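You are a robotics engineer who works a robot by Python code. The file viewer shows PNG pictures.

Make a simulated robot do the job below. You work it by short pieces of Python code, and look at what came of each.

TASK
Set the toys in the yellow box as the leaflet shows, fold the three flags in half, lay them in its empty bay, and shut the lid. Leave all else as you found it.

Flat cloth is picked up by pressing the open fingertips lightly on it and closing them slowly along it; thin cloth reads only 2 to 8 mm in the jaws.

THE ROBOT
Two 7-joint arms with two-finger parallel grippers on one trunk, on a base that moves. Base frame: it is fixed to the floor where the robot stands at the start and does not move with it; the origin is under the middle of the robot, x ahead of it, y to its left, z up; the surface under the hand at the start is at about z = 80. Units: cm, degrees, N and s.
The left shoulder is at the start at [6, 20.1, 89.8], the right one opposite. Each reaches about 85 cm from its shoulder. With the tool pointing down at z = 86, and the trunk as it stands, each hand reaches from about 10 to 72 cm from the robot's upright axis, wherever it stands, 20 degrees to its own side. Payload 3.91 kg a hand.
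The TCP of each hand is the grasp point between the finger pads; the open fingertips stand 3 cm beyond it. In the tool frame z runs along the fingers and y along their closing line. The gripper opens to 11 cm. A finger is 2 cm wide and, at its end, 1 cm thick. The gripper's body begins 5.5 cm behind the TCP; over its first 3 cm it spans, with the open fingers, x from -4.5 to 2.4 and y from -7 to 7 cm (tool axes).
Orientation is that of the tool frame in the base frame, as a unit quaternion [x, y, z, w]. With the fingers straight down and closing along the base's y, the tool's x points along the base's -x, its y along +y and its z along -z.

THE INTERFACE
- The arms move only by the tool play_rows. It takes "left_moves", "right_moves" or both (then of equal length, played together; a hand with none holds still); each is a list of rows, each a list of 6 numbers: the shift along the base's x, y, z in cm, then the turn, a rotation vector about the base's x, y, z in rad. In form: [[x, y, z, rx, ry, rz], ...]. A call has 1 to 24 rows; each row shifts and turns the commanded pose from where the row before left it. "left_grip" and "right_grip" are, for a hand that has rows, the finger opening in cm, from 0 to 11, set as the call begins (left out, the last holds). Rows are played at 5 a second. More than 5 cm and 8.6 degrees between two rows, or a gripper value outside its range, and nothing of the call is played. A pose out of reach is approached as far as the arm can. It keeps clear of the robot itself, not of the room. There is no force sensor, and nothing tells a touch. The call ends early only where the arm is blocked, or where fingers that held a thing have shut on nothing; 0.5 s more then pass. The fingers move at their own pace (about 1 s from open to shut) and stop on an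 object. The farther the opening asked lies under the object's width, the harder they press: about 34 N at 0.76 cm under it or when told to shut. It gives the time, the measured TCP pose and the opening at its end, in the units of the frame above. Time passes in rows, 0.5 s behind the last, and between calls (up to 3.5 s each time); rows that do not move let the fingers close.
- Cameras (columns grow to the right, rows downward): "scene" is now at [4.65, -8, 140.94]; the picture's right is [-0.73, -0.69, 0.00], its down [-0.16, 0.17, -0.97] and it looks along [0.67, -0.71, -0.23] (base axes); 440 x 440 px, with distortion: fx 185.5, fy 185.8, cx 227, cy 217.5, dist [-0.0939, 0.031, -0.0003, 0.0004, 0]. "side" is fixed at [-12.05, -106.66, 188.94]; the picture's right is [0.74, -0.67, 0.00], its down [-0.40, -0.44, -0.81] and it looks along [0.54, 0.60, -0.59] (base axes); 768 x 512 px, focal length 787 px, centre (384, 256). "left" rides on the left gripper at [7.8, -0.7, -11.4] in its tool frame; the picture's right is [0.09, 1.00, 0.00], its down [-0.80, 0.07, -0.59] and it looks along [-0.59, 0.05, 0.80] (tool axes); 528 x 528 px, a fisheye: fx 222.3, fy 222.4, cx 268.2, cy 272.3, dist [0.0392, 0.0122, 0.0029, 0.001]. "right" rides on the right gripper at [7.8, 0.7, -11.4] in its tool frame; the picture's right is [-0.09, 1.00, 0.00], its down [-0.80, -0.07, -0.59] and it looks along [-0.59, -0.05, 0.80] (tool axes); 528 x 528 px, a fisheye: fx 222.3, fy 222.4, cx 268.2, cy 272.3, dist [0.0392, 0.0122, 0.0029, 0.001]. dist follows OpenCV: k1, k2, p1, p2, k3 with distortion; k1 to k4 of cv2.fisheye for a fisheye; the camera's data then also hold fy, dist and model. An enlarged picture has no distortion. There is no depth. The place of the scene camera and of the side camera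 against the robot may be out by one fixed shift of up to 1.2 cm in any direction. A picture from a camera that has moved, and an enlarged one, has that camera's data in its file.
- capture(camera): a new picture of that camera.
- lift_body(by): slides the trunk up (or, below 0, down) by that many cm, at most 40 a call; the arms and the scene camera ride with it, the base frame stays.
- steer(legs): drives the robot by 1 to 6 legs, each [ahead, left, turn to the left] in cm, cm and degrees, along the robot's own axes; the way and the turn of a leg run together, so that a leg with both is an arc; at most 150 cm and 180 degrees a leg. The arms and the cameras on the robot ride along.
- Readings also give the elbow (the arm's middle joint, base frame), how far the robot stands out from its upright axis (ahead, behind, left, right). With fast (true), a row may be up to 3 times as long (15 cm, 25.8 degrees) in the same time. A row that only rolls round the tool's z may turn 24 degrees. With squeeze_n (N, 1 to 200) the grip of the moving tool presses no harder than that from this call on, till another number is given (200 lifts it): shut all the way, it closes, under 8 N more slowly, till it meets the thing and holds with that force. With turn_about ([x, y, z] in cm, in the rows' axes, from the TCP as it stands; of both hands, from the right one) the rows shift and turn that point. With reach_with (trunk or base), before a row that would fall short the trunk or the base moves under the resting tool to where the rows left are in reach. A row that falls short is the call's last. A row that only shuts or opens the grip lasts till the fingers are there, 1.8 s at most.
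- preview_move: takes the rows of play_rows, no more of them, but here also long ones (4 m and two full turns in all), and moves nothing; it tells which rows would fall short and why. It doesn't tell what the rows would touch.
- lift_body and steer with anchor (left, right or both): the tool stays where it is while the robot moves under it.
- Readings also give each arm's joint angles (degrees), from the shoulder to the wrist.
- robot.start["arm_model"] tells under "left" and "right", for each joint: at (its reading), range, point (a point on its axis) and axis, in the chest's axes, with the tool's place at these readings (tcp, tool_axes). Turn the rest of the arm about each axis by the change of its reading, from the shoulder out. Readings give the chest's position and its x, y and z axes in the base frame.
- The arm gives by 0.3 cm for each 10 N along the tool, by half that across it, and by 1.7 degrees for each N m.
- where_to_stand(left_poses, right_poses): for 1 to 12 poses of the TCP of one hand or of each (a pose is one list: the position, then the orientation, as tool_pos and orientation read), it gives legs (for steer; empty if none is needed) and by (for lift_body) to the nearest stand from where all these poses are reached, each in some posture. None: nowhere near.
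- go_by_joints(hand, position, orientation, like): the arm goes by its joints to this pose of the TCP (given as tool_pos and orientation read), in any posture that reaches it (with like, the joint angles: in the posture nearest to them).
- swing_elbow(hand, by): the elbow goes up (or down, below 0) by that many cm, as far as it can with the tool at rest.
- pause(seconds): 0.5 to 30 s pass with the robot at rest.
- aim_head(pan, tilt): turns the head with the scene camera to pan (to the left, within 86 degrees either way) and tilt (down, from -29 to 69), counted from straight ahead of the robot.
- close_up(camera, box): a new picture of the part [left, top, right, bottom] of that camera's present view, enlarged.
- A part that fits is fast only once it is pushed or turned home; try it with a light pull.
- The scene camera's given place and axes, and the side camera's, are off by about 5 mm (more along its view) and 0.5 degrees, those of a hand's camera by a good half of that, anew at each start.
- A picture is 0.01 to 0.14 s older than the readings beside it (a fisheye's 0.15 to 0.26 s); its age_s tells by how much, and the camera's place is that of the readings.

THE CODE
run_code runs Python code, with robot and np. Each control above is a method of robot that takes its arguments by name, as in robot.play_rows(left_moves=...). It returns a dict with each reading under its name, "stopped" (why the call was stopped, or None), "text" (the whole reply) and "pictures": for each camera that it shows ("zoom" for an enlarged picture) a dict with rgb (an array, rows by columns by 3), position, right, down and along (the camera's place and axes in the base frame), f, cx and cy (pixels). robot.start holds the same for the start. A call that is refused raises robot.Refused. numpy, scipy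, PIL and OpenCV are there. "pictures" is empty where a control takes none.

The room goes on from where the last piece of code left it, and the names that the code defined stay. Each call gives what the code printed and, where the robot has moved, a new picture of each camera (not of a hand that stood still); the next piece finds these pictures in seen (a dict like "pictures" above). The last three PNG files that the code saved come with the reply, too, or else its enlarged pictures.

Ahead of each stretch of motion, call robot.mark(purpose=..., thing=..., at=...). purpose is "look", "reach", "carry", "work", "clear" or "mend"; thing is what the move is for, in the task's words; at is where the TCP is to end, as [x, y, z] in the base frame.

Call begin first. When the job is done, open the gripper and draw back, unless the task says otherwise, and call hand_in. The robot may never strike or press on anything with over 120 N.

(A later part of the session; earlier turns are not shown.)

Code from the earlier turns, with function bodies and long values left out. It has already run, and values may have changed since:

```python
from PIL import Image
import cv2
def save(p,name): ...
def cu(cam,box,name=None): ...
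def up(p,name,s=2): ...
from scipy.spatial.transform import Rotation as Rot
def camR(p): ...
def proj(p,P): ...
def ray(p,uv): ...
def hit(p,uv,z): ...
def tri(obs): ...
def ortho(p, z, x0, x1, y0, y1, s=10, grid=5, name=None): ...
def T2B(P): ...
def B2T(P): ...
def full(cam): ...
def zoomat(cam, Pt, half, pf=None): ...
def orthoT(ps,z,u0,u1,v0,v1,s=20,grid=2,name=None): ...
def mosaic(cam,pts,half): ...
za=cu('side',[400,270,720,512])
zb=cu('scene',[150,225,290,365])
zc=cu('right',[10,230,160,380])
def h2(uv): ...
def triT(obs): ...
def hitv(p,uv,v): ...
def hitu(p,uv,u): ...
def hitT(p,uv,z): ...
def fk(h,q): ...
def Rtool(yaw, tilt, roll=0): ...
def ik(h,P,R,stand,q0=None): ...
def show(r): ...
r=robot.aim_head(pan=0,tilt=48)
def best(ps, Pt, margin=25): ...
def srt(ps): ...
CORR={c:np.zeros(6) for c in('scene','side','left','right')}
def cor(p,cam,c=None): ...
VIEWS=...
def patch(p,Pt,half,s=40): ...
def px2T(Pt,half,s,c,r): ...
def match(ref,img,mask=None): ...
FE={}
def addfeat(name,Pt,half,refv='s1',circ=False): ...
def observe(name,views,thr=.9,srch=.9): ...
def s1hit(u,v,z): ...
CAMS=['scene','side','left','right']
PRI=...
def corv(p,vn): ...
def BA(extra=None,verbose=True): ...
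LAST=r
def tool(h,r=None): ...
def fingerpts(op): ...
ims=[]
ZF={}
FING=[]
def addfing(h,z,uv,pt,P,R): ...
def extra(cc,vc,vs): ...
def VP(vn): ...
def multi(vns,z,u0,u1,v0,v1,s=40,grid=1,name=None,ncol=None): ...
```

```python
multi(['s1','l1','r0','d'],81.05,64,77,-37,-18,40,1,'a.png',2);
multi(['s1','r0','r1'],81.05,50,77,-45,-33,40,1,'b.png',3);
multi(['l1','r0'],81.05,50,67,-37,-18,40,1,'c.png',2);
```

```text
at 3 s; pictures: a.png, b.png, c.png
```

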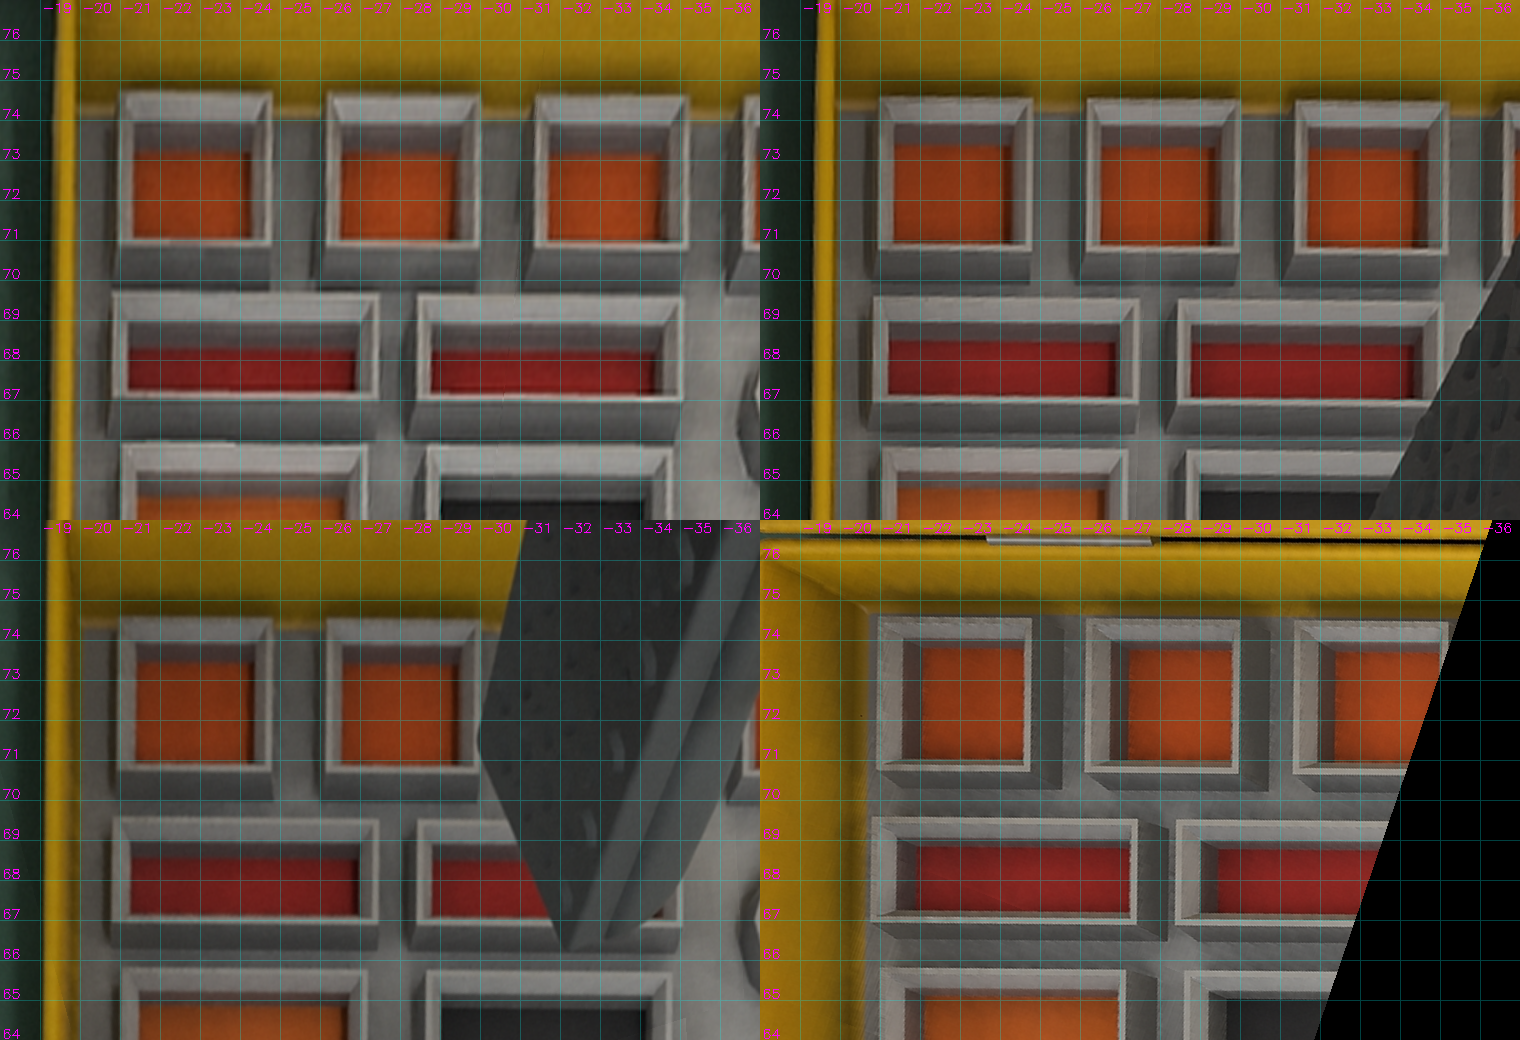

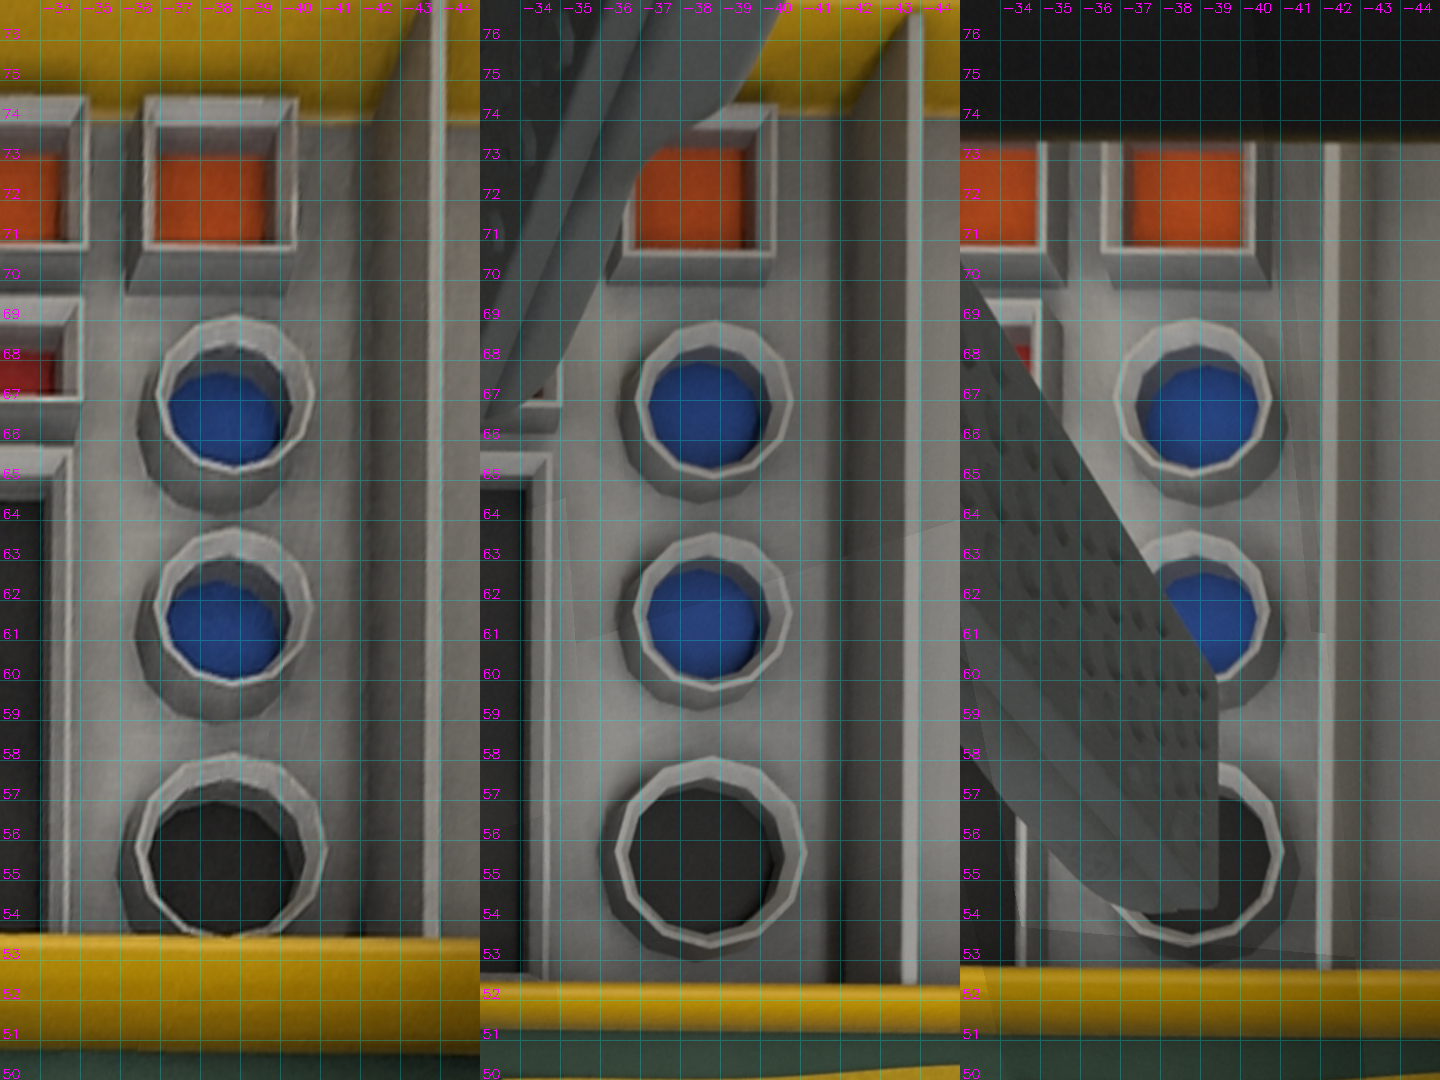

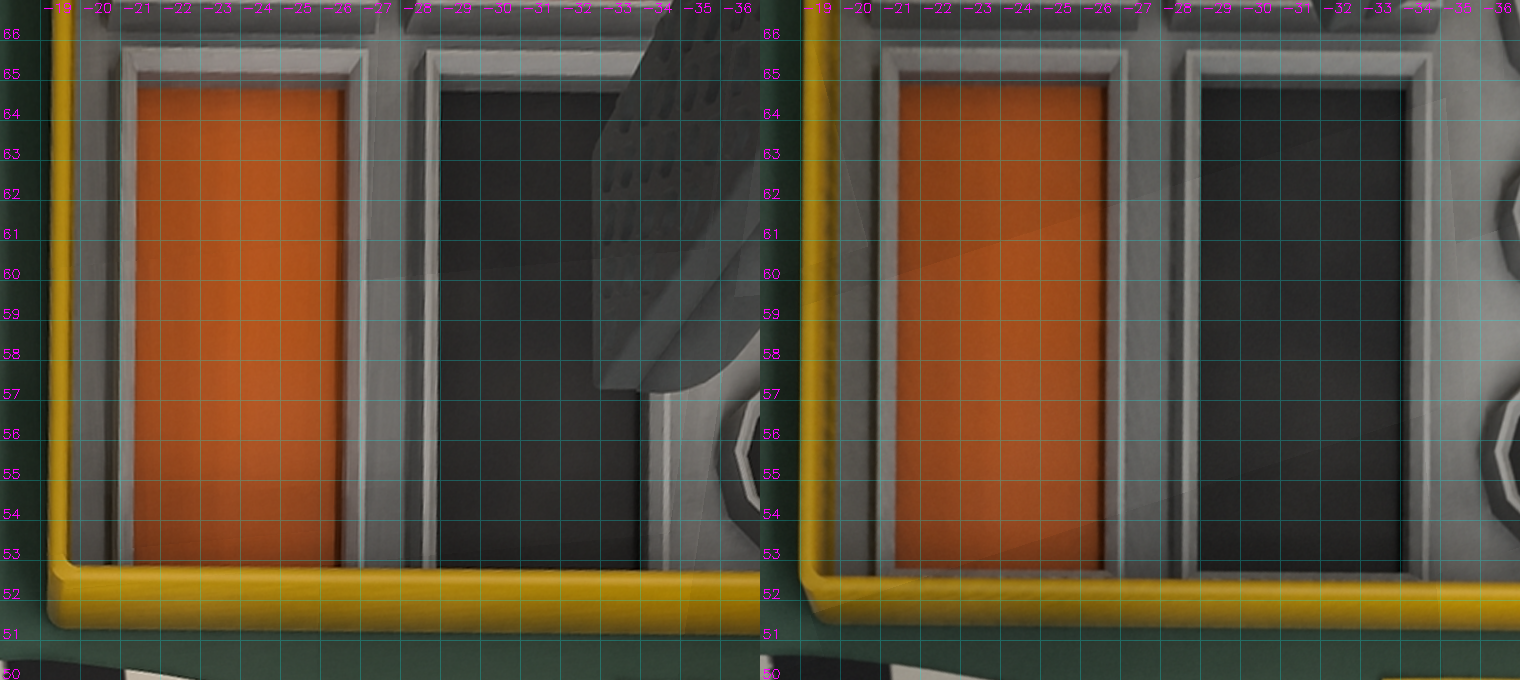

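```python
POCK={'c1':(72.66,-22.88),'c2':(72.62,-28.08),'c3':(72.57,-33.29),'c4':(72.53,-38.5),'b1':(68.24,-24.14),'b2':(68.18,-31.74),'O':(59.05,-24.07),'B':(58.99,-31.67),'d1':(67.03,-38.85),'d2':(61.72,-38.8),'t':(55.72,-38.75)}
multi(['l1','d1','s0','r1'],80.25,70,80,-11,4,50,1,'a.png',2);
multi(['l1','d','s1','r0'],80.25,54,63,-13,2,50,1,'b.png',2);
multi(['l1','d1','s0','l0'],80.25,54,64,16,28,50,1,'c.png',2);
```

```text
at 3 s; pictures: a.png, b.png, c.png
```

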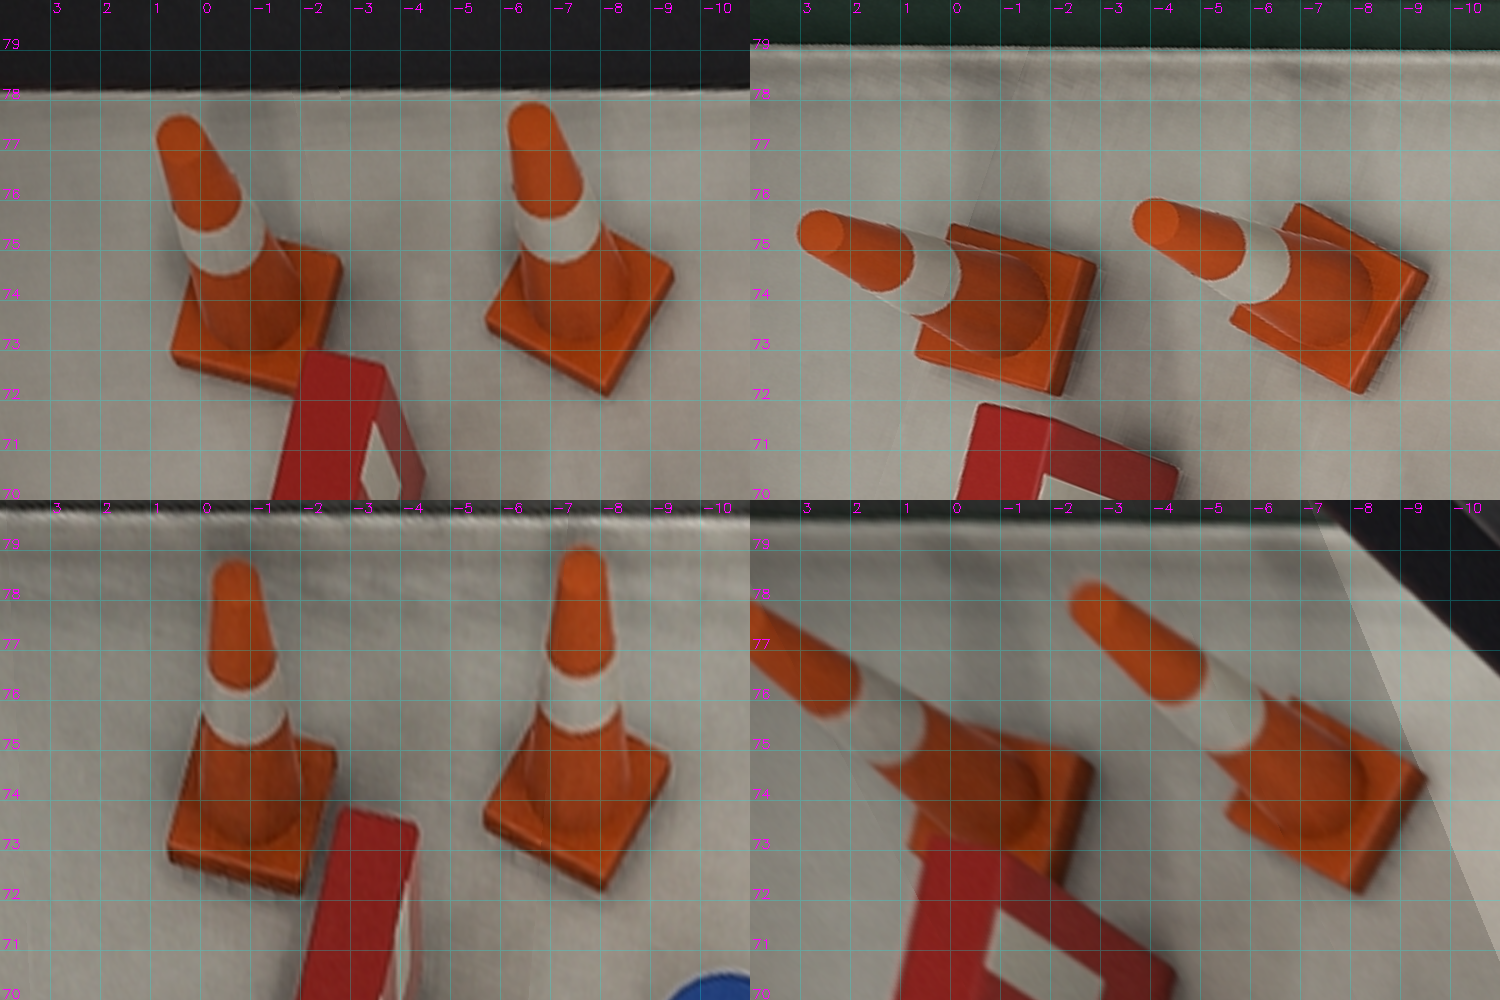

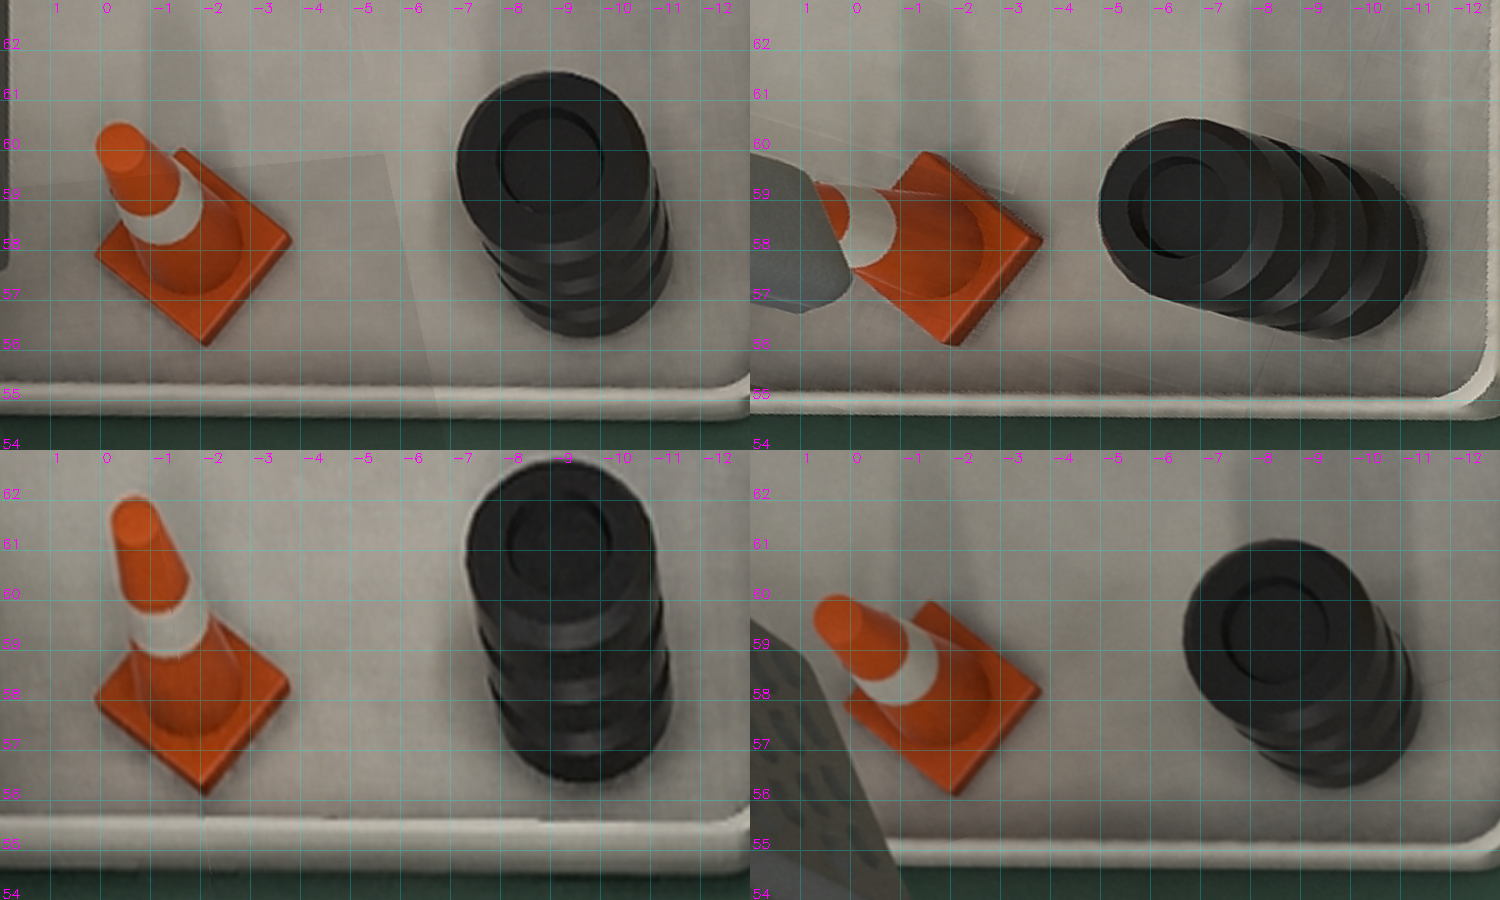

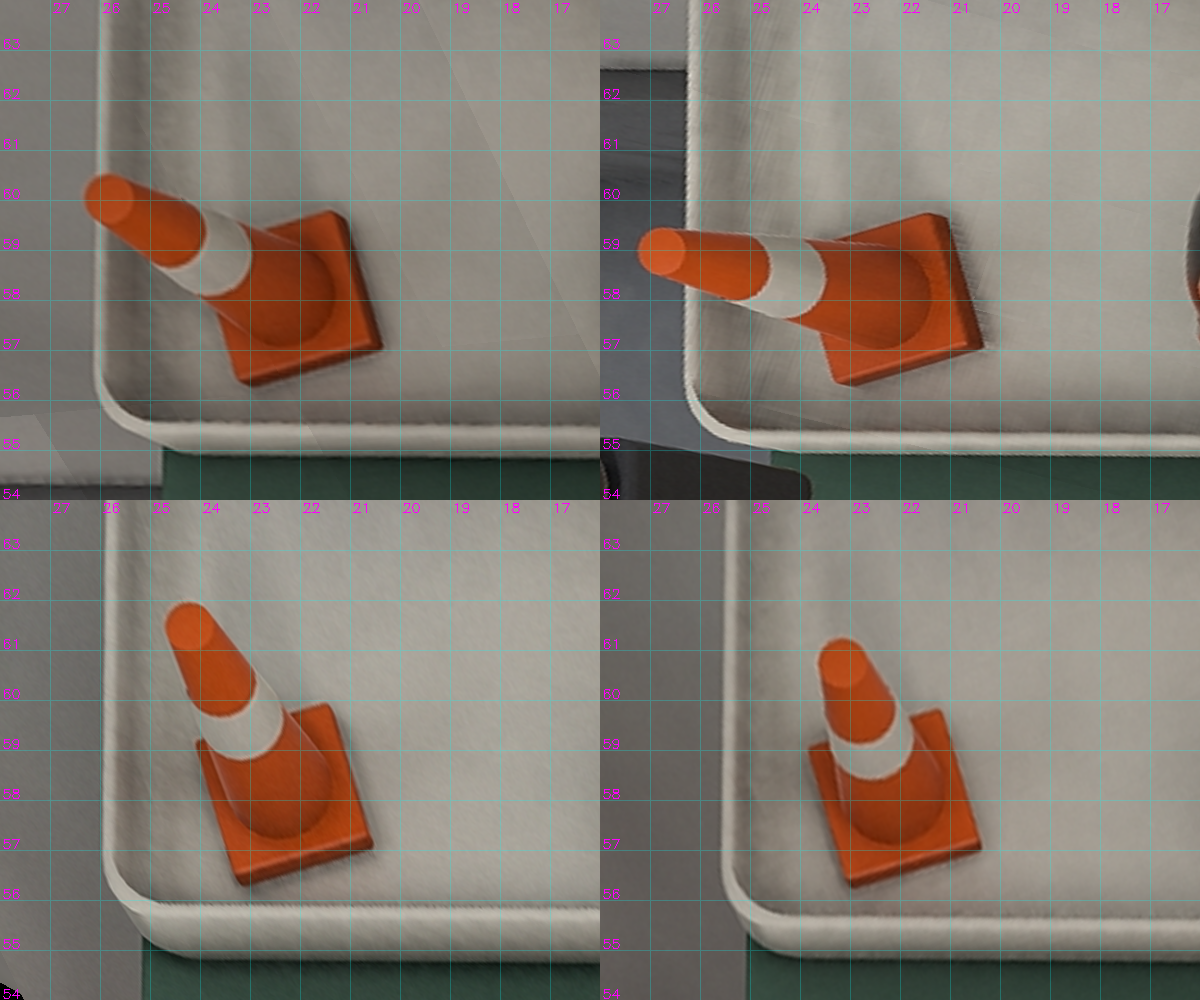

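```python
def triO(z,obs):
    ob=[]
    for vn,u,v in obs:
        p=VP(vn)[0] if isinstance(vn,str) else vn
        ob.append((p,proj(p,T2B([u,v,z]))))
    return triT(ob)
def oo(u1,v1,s,c,r): return (u1-r/s,v1-c/s)
print('A',triO(80.25,[('l1',*oo(80,4,50,180,139)),('d1',*oo(80,4,50,821-750,234)),('s0',*oo(80,4,50,236,583-500))]))
print('B',triO(80.25,[('l1',*oo(80,4,50,532,126)),('d1',*oo(80,4,50,1156-750,221)),('s0',*oo(80,4,50,583,570-500)),('r1',*oo(80,4,50,1093-750,605-500))]))
print('C',triO(80.25,[('l1',*oo(63,2,50,120,147)),('s1',*oo(63,2,50,135,521-450)),('r0',*oo(63,2,50,838-750,619-450))]))
print('D',triO(80.25,[('l1',*oo(64,28,50,109,199)),('d1',*oo(64,28,50,662-600,252)),('s0',*oo(64,28,50,189,626-500)),('l0',*oo(64,28,50,843-600,663-500))]))
print('tyre',triO(80.25,[('l1',*oo(63,2,50,551,161)),('d',*oo(63,2,50,1180-750,207)),('s1',*oo(63,2,50,559,543-450)),('r0',*oo(63,2,50,1275-750,629-450))]))
print('Cbase corner',triO(80.25,[('l1',*oo(63,2,50,293,240)),('d',*oo(63,2,50,1043-750,241)),('s1',*oo(63,2,50,291,688-450)),('r0',*oo(63,2,50,1042-750,691-450))]))
multi(['l1','d1','s0','r1'],82.4,61,73,-13,2,50,1,'a.png',2);
multi(['s1','d1','s0','r1'],82.4,63,77,13,27,45,1,'b.png',2);
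multi(['s1','d1','r1','l0'],81.0,53,74,1,21,36,1,'c.png',2);
```

```text
A (array([73.83, -1.11, 84.07]), [0.04, 0.04, 0.08])
B (array([74.05, -7.59, 84.1 ]), [0.03, 0.04, 0.06, 0.02])
C (array([58.  , -1.92, 84.19]), [0.01, 0.02, 0.02])
D (array([58.  , 22.14, 84.13]), [0.03, 0.03, 0.12, 0.07])
tyre (array([57.99, -9.71, 83.74]), [0.02, 0.01, 0.02, 0.0])
Cbase corner (array([58.19, -3.85, 80.27]), [0.01, 0.02, 0.04, 0.01])
at 3 s; pictures: a.png, b.png, c.png
```

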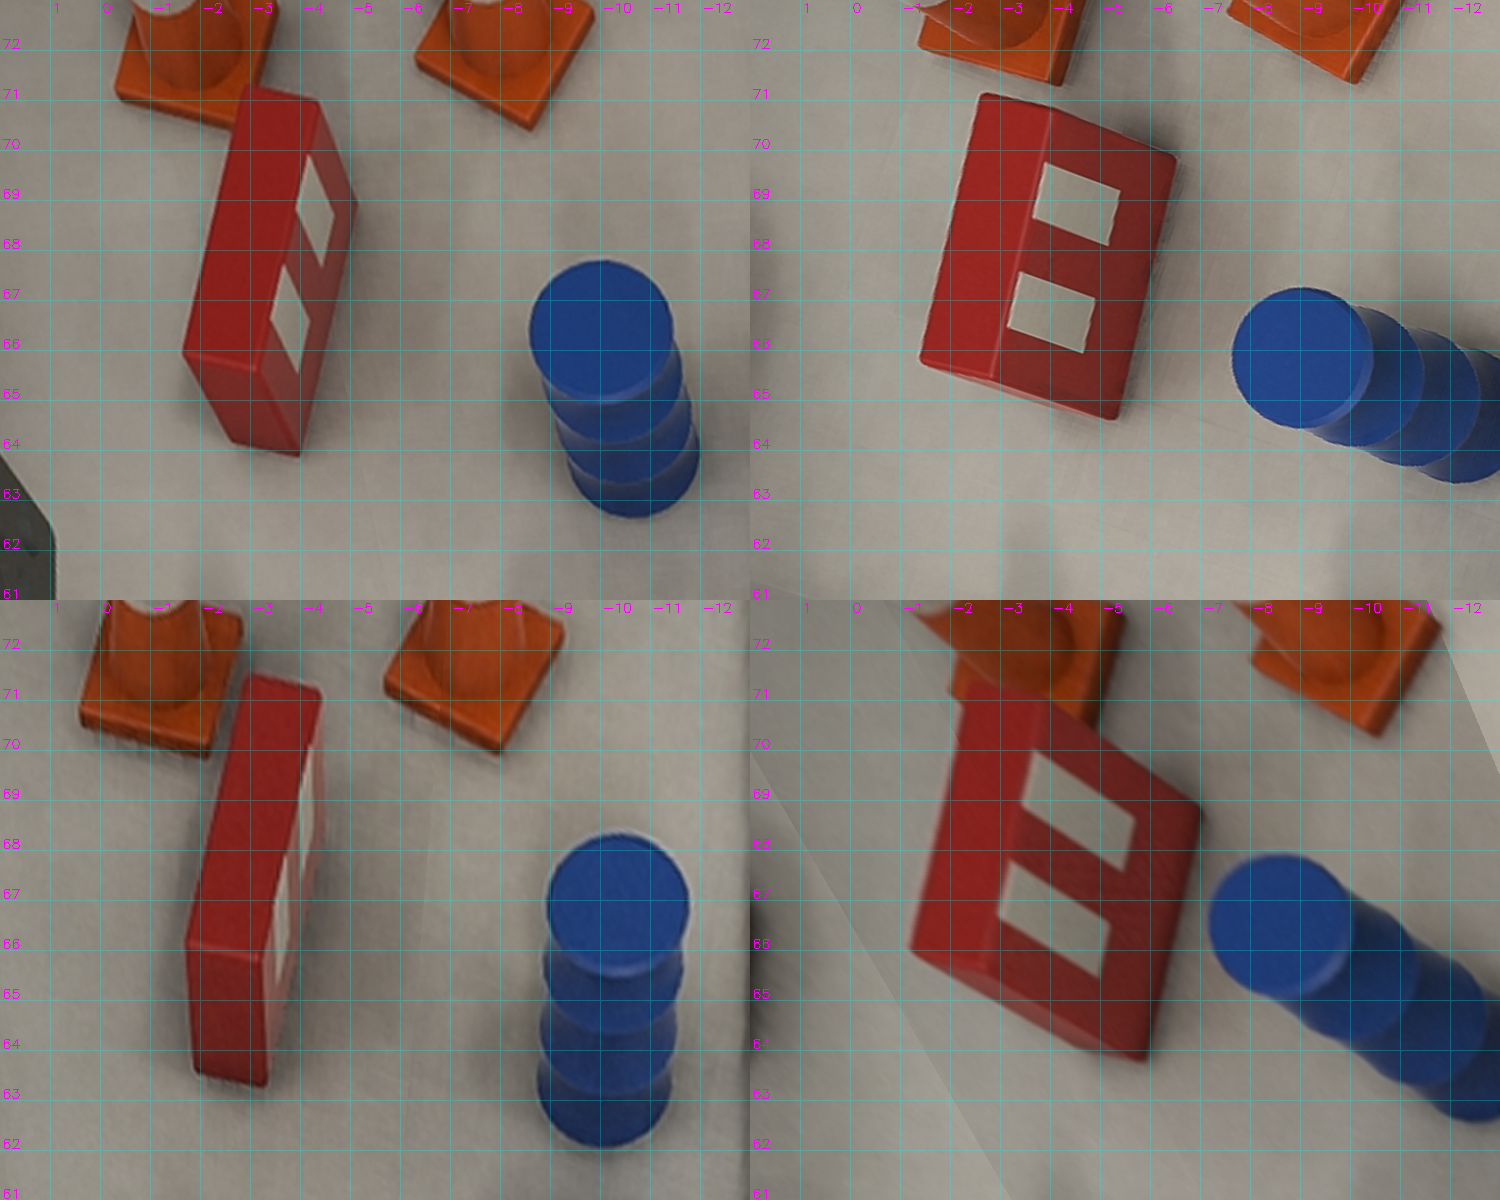

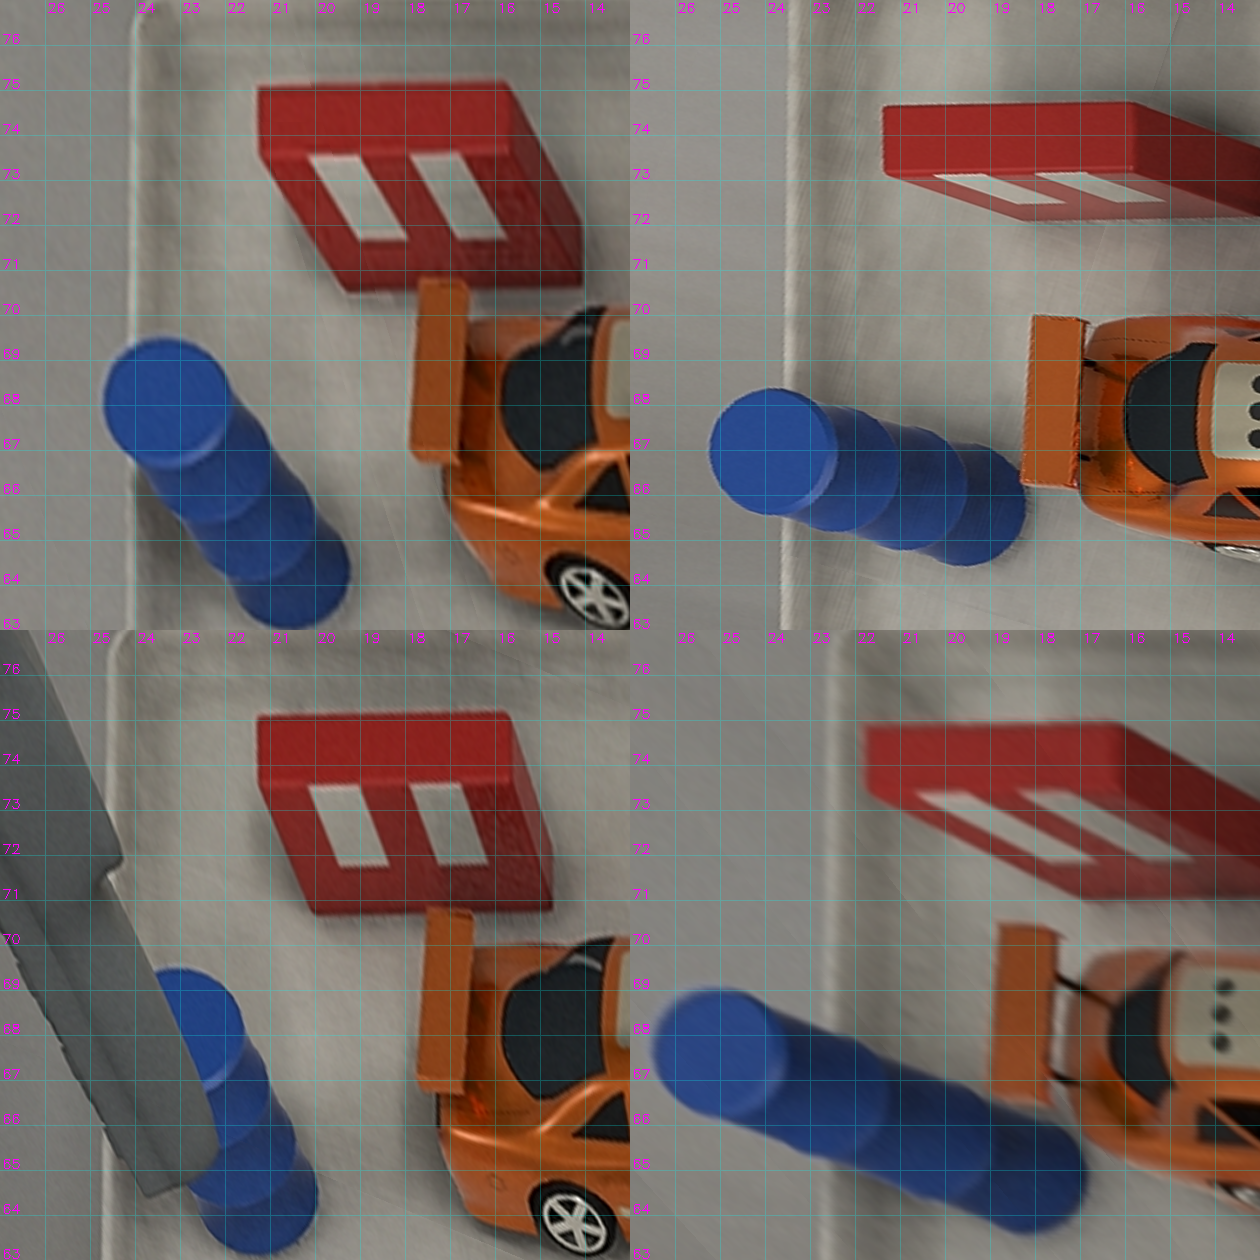

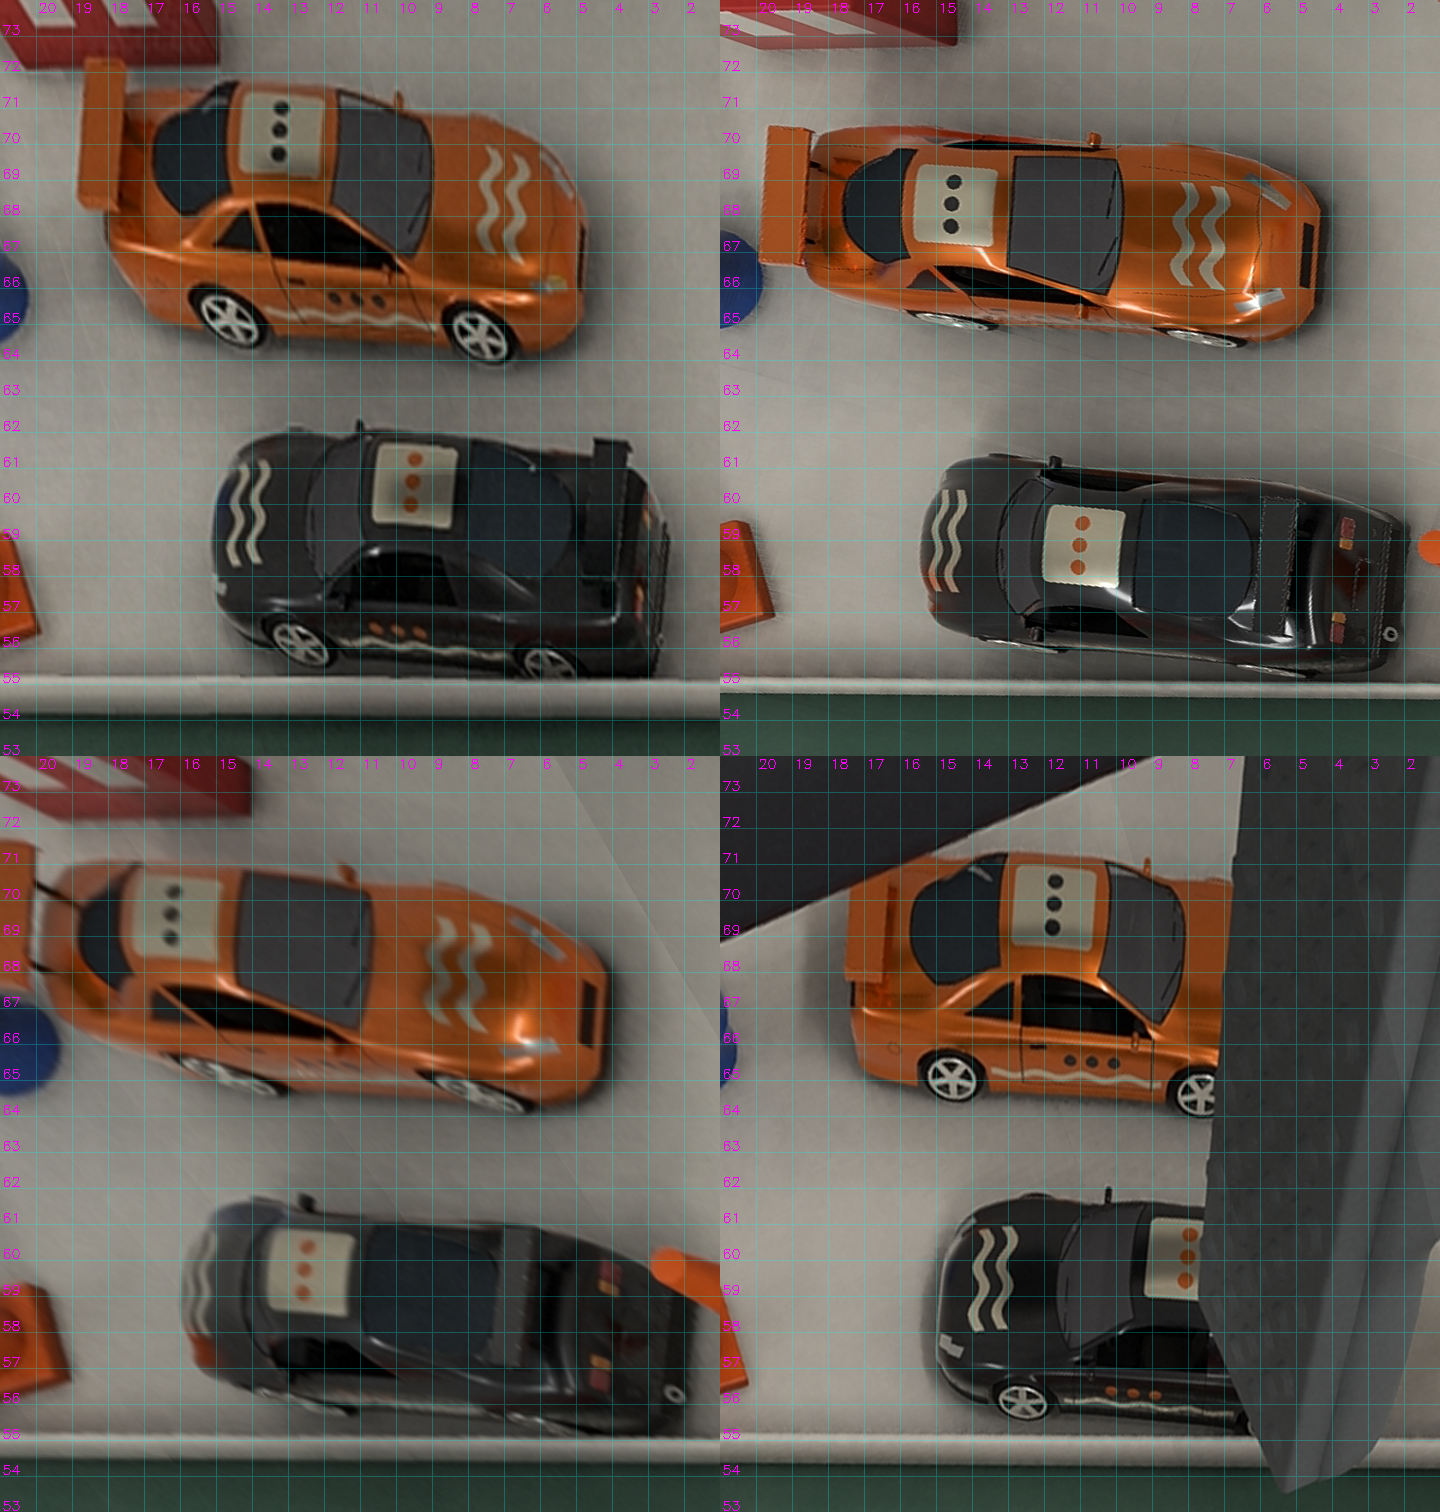

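```python
zA,zB,zC=corv(za,'d'),corv(zb,'s0'),corv(zc,'r0')
print('shelf corner',triT([(zA,h2((243,172))),(zB,h2((287,194)))]),triT([(zA,h2((243,178))),(zB,h2((287,199)))]))
print('hinge left',triT([(zA,h2((398,671))),(zB,h2((298,506))),(zC,h2((861,164)))]))
print('tab',triT([(zA,h2((800,627))),(zC,h2((465,359)))]))
print('bar2',[triO(82.4,[('l1',*oo(73,2,50,*a)),('d1',*oo(73,2,50,b[0]-750,b[1])),('r1',*oo(73,2,50,c[0]-750,c[1]-600))])[0] for a,b,c in(((183,353),(919,360),(909,948)),((259,371),(993,378),(986,969)))])
print('bar1',[triO(82.4,[('s1',*oo(77,27,45,*a)),('d1',*oo(77,27,45,b[0]-630,b[1])),('r1',*oo(77,27,45,c[0]-630,c[1]-630))])[0] for a,b,c in(((257,87),(883,106),(864,727)),((508,80),(1135,102),(1118,720)),((510,151),(1135,171),(1121,788)))])
def cyl(c,ax,r,hl,n=16):
    ax=np.array(ax,float);a=np.cross(ax,[.3,.5,.8]);a/=np.linalg.norm(a);b=np.cross(ax,a)
    t=np.linspace(0,2*np.pi,n,endpoint=False)
    return np.vstack([c+s*hl*ax+r*(np.cos(t)[:,None]*a+np.sin(t)[:,None]*b) for s in(-1,1)])
def boxp(x0,x1,y0,y1,z0,z1): return np.array([[x,y,z] for x in(x0,x1) for y in(y0,y1) for z in(z0,z1)],float)
def chest(r):
    return np.array(r['chest position'],float),np.array(r['chest axes'],float).T
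def armpts(h,r):
    c,Rc=chest(r);p,R,pts,axs=fk(h,r[h+'_joint angles'])
    return c+Rc@p,Rc@R,c+pts@Rc.T,axs@Rc.T
p,R,pts,axs=armpts('left',LAST);print(p,LAST['left_tool_pos'])
z=corv(cu('side',[170,150,350,380]),'d1');im=cv2.resize(z['rgb'],None,fx=2,fy=2,interpolation=cv2.INTER_CUBIC)
P,R=tool('left')
def dots(im,z,X,col,k=2):
    for uv in proj(z,X): cv2.circle(im,tuple(int(round(t)) for t in (uv+.5)*k-.5),3,col,-1)
dots(im,z,cyl(P-20.5*R[:,2],axs[5],4.3,4.3,24),(0,255,0));dots(im,z,P+boxp(-4.5,2.4,-7,7,-8.5,-5.5)@R.T,(255,0,0));dots(im,z,P+boxp(-2.4,2.4,-7,7,-11.5,-11.5)@R.T,(255,0,255));dots(im,z,P+fingerpts(11)@R.T,(0,255,255))
dots(im,z,cyl(P-14*R[:,2],R[:,2],3.8,2,16),(255,255,0))
Image.fromarray(im).save('a.png')
z=corv(cu('scene',[170,40,300,190]),'s1');im=cv2.resize(z['rgb'],None,fx=2,fy=2,interpolation=cv2.INTER_CUBIC)
dots(im,z,cyl(P-20.5*R[:,2],axs[5],4.3,4.3,24),(0,255,0));dots(im,z,P+boxp(-4.5,2.4,-7,7,-8.5,-5.5)@R.T,(255,0,0));dots(im,z,P+boxp(-2.4,2.4,-7,7,-11.5,-11.5)@R.T,(255,0,255));dots(im,z,P+fingerpts(11)@R.T,(0,255,255))
Image.fromarray(im).save('b.png')
zl=corv(cu('scene',[225,110,365,250]),'s1');up(zl,'c.png')
```

```text
shelf corner (array([ 68.44, -18.34, 111.15]), [0.03, 0.03]) (array([ 68.46, -18.32, 110.84]), [0.01, 0.01])
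hinge left (array([ 75.8 , -19.53,  83.2 ]), [0.03, 0.09, 0.07])
tab (array([ 77.88, -42.34, 108.75]), [0.04, 0.04])
bar2 [array([65.65, -1.84, 82.88]), array([65.27, -3.33, 82.88])]
bar1 [array([74.44, 20.9 , 82.87]), array([74.58, 15.35, 82.86]), array([73.07, 15.34, 82.84])]
[ 33.24 -33.15 114.71] [33.35, -33.3, 114.67]
at 3 s; pictures: a.png, b.png, c.png
```

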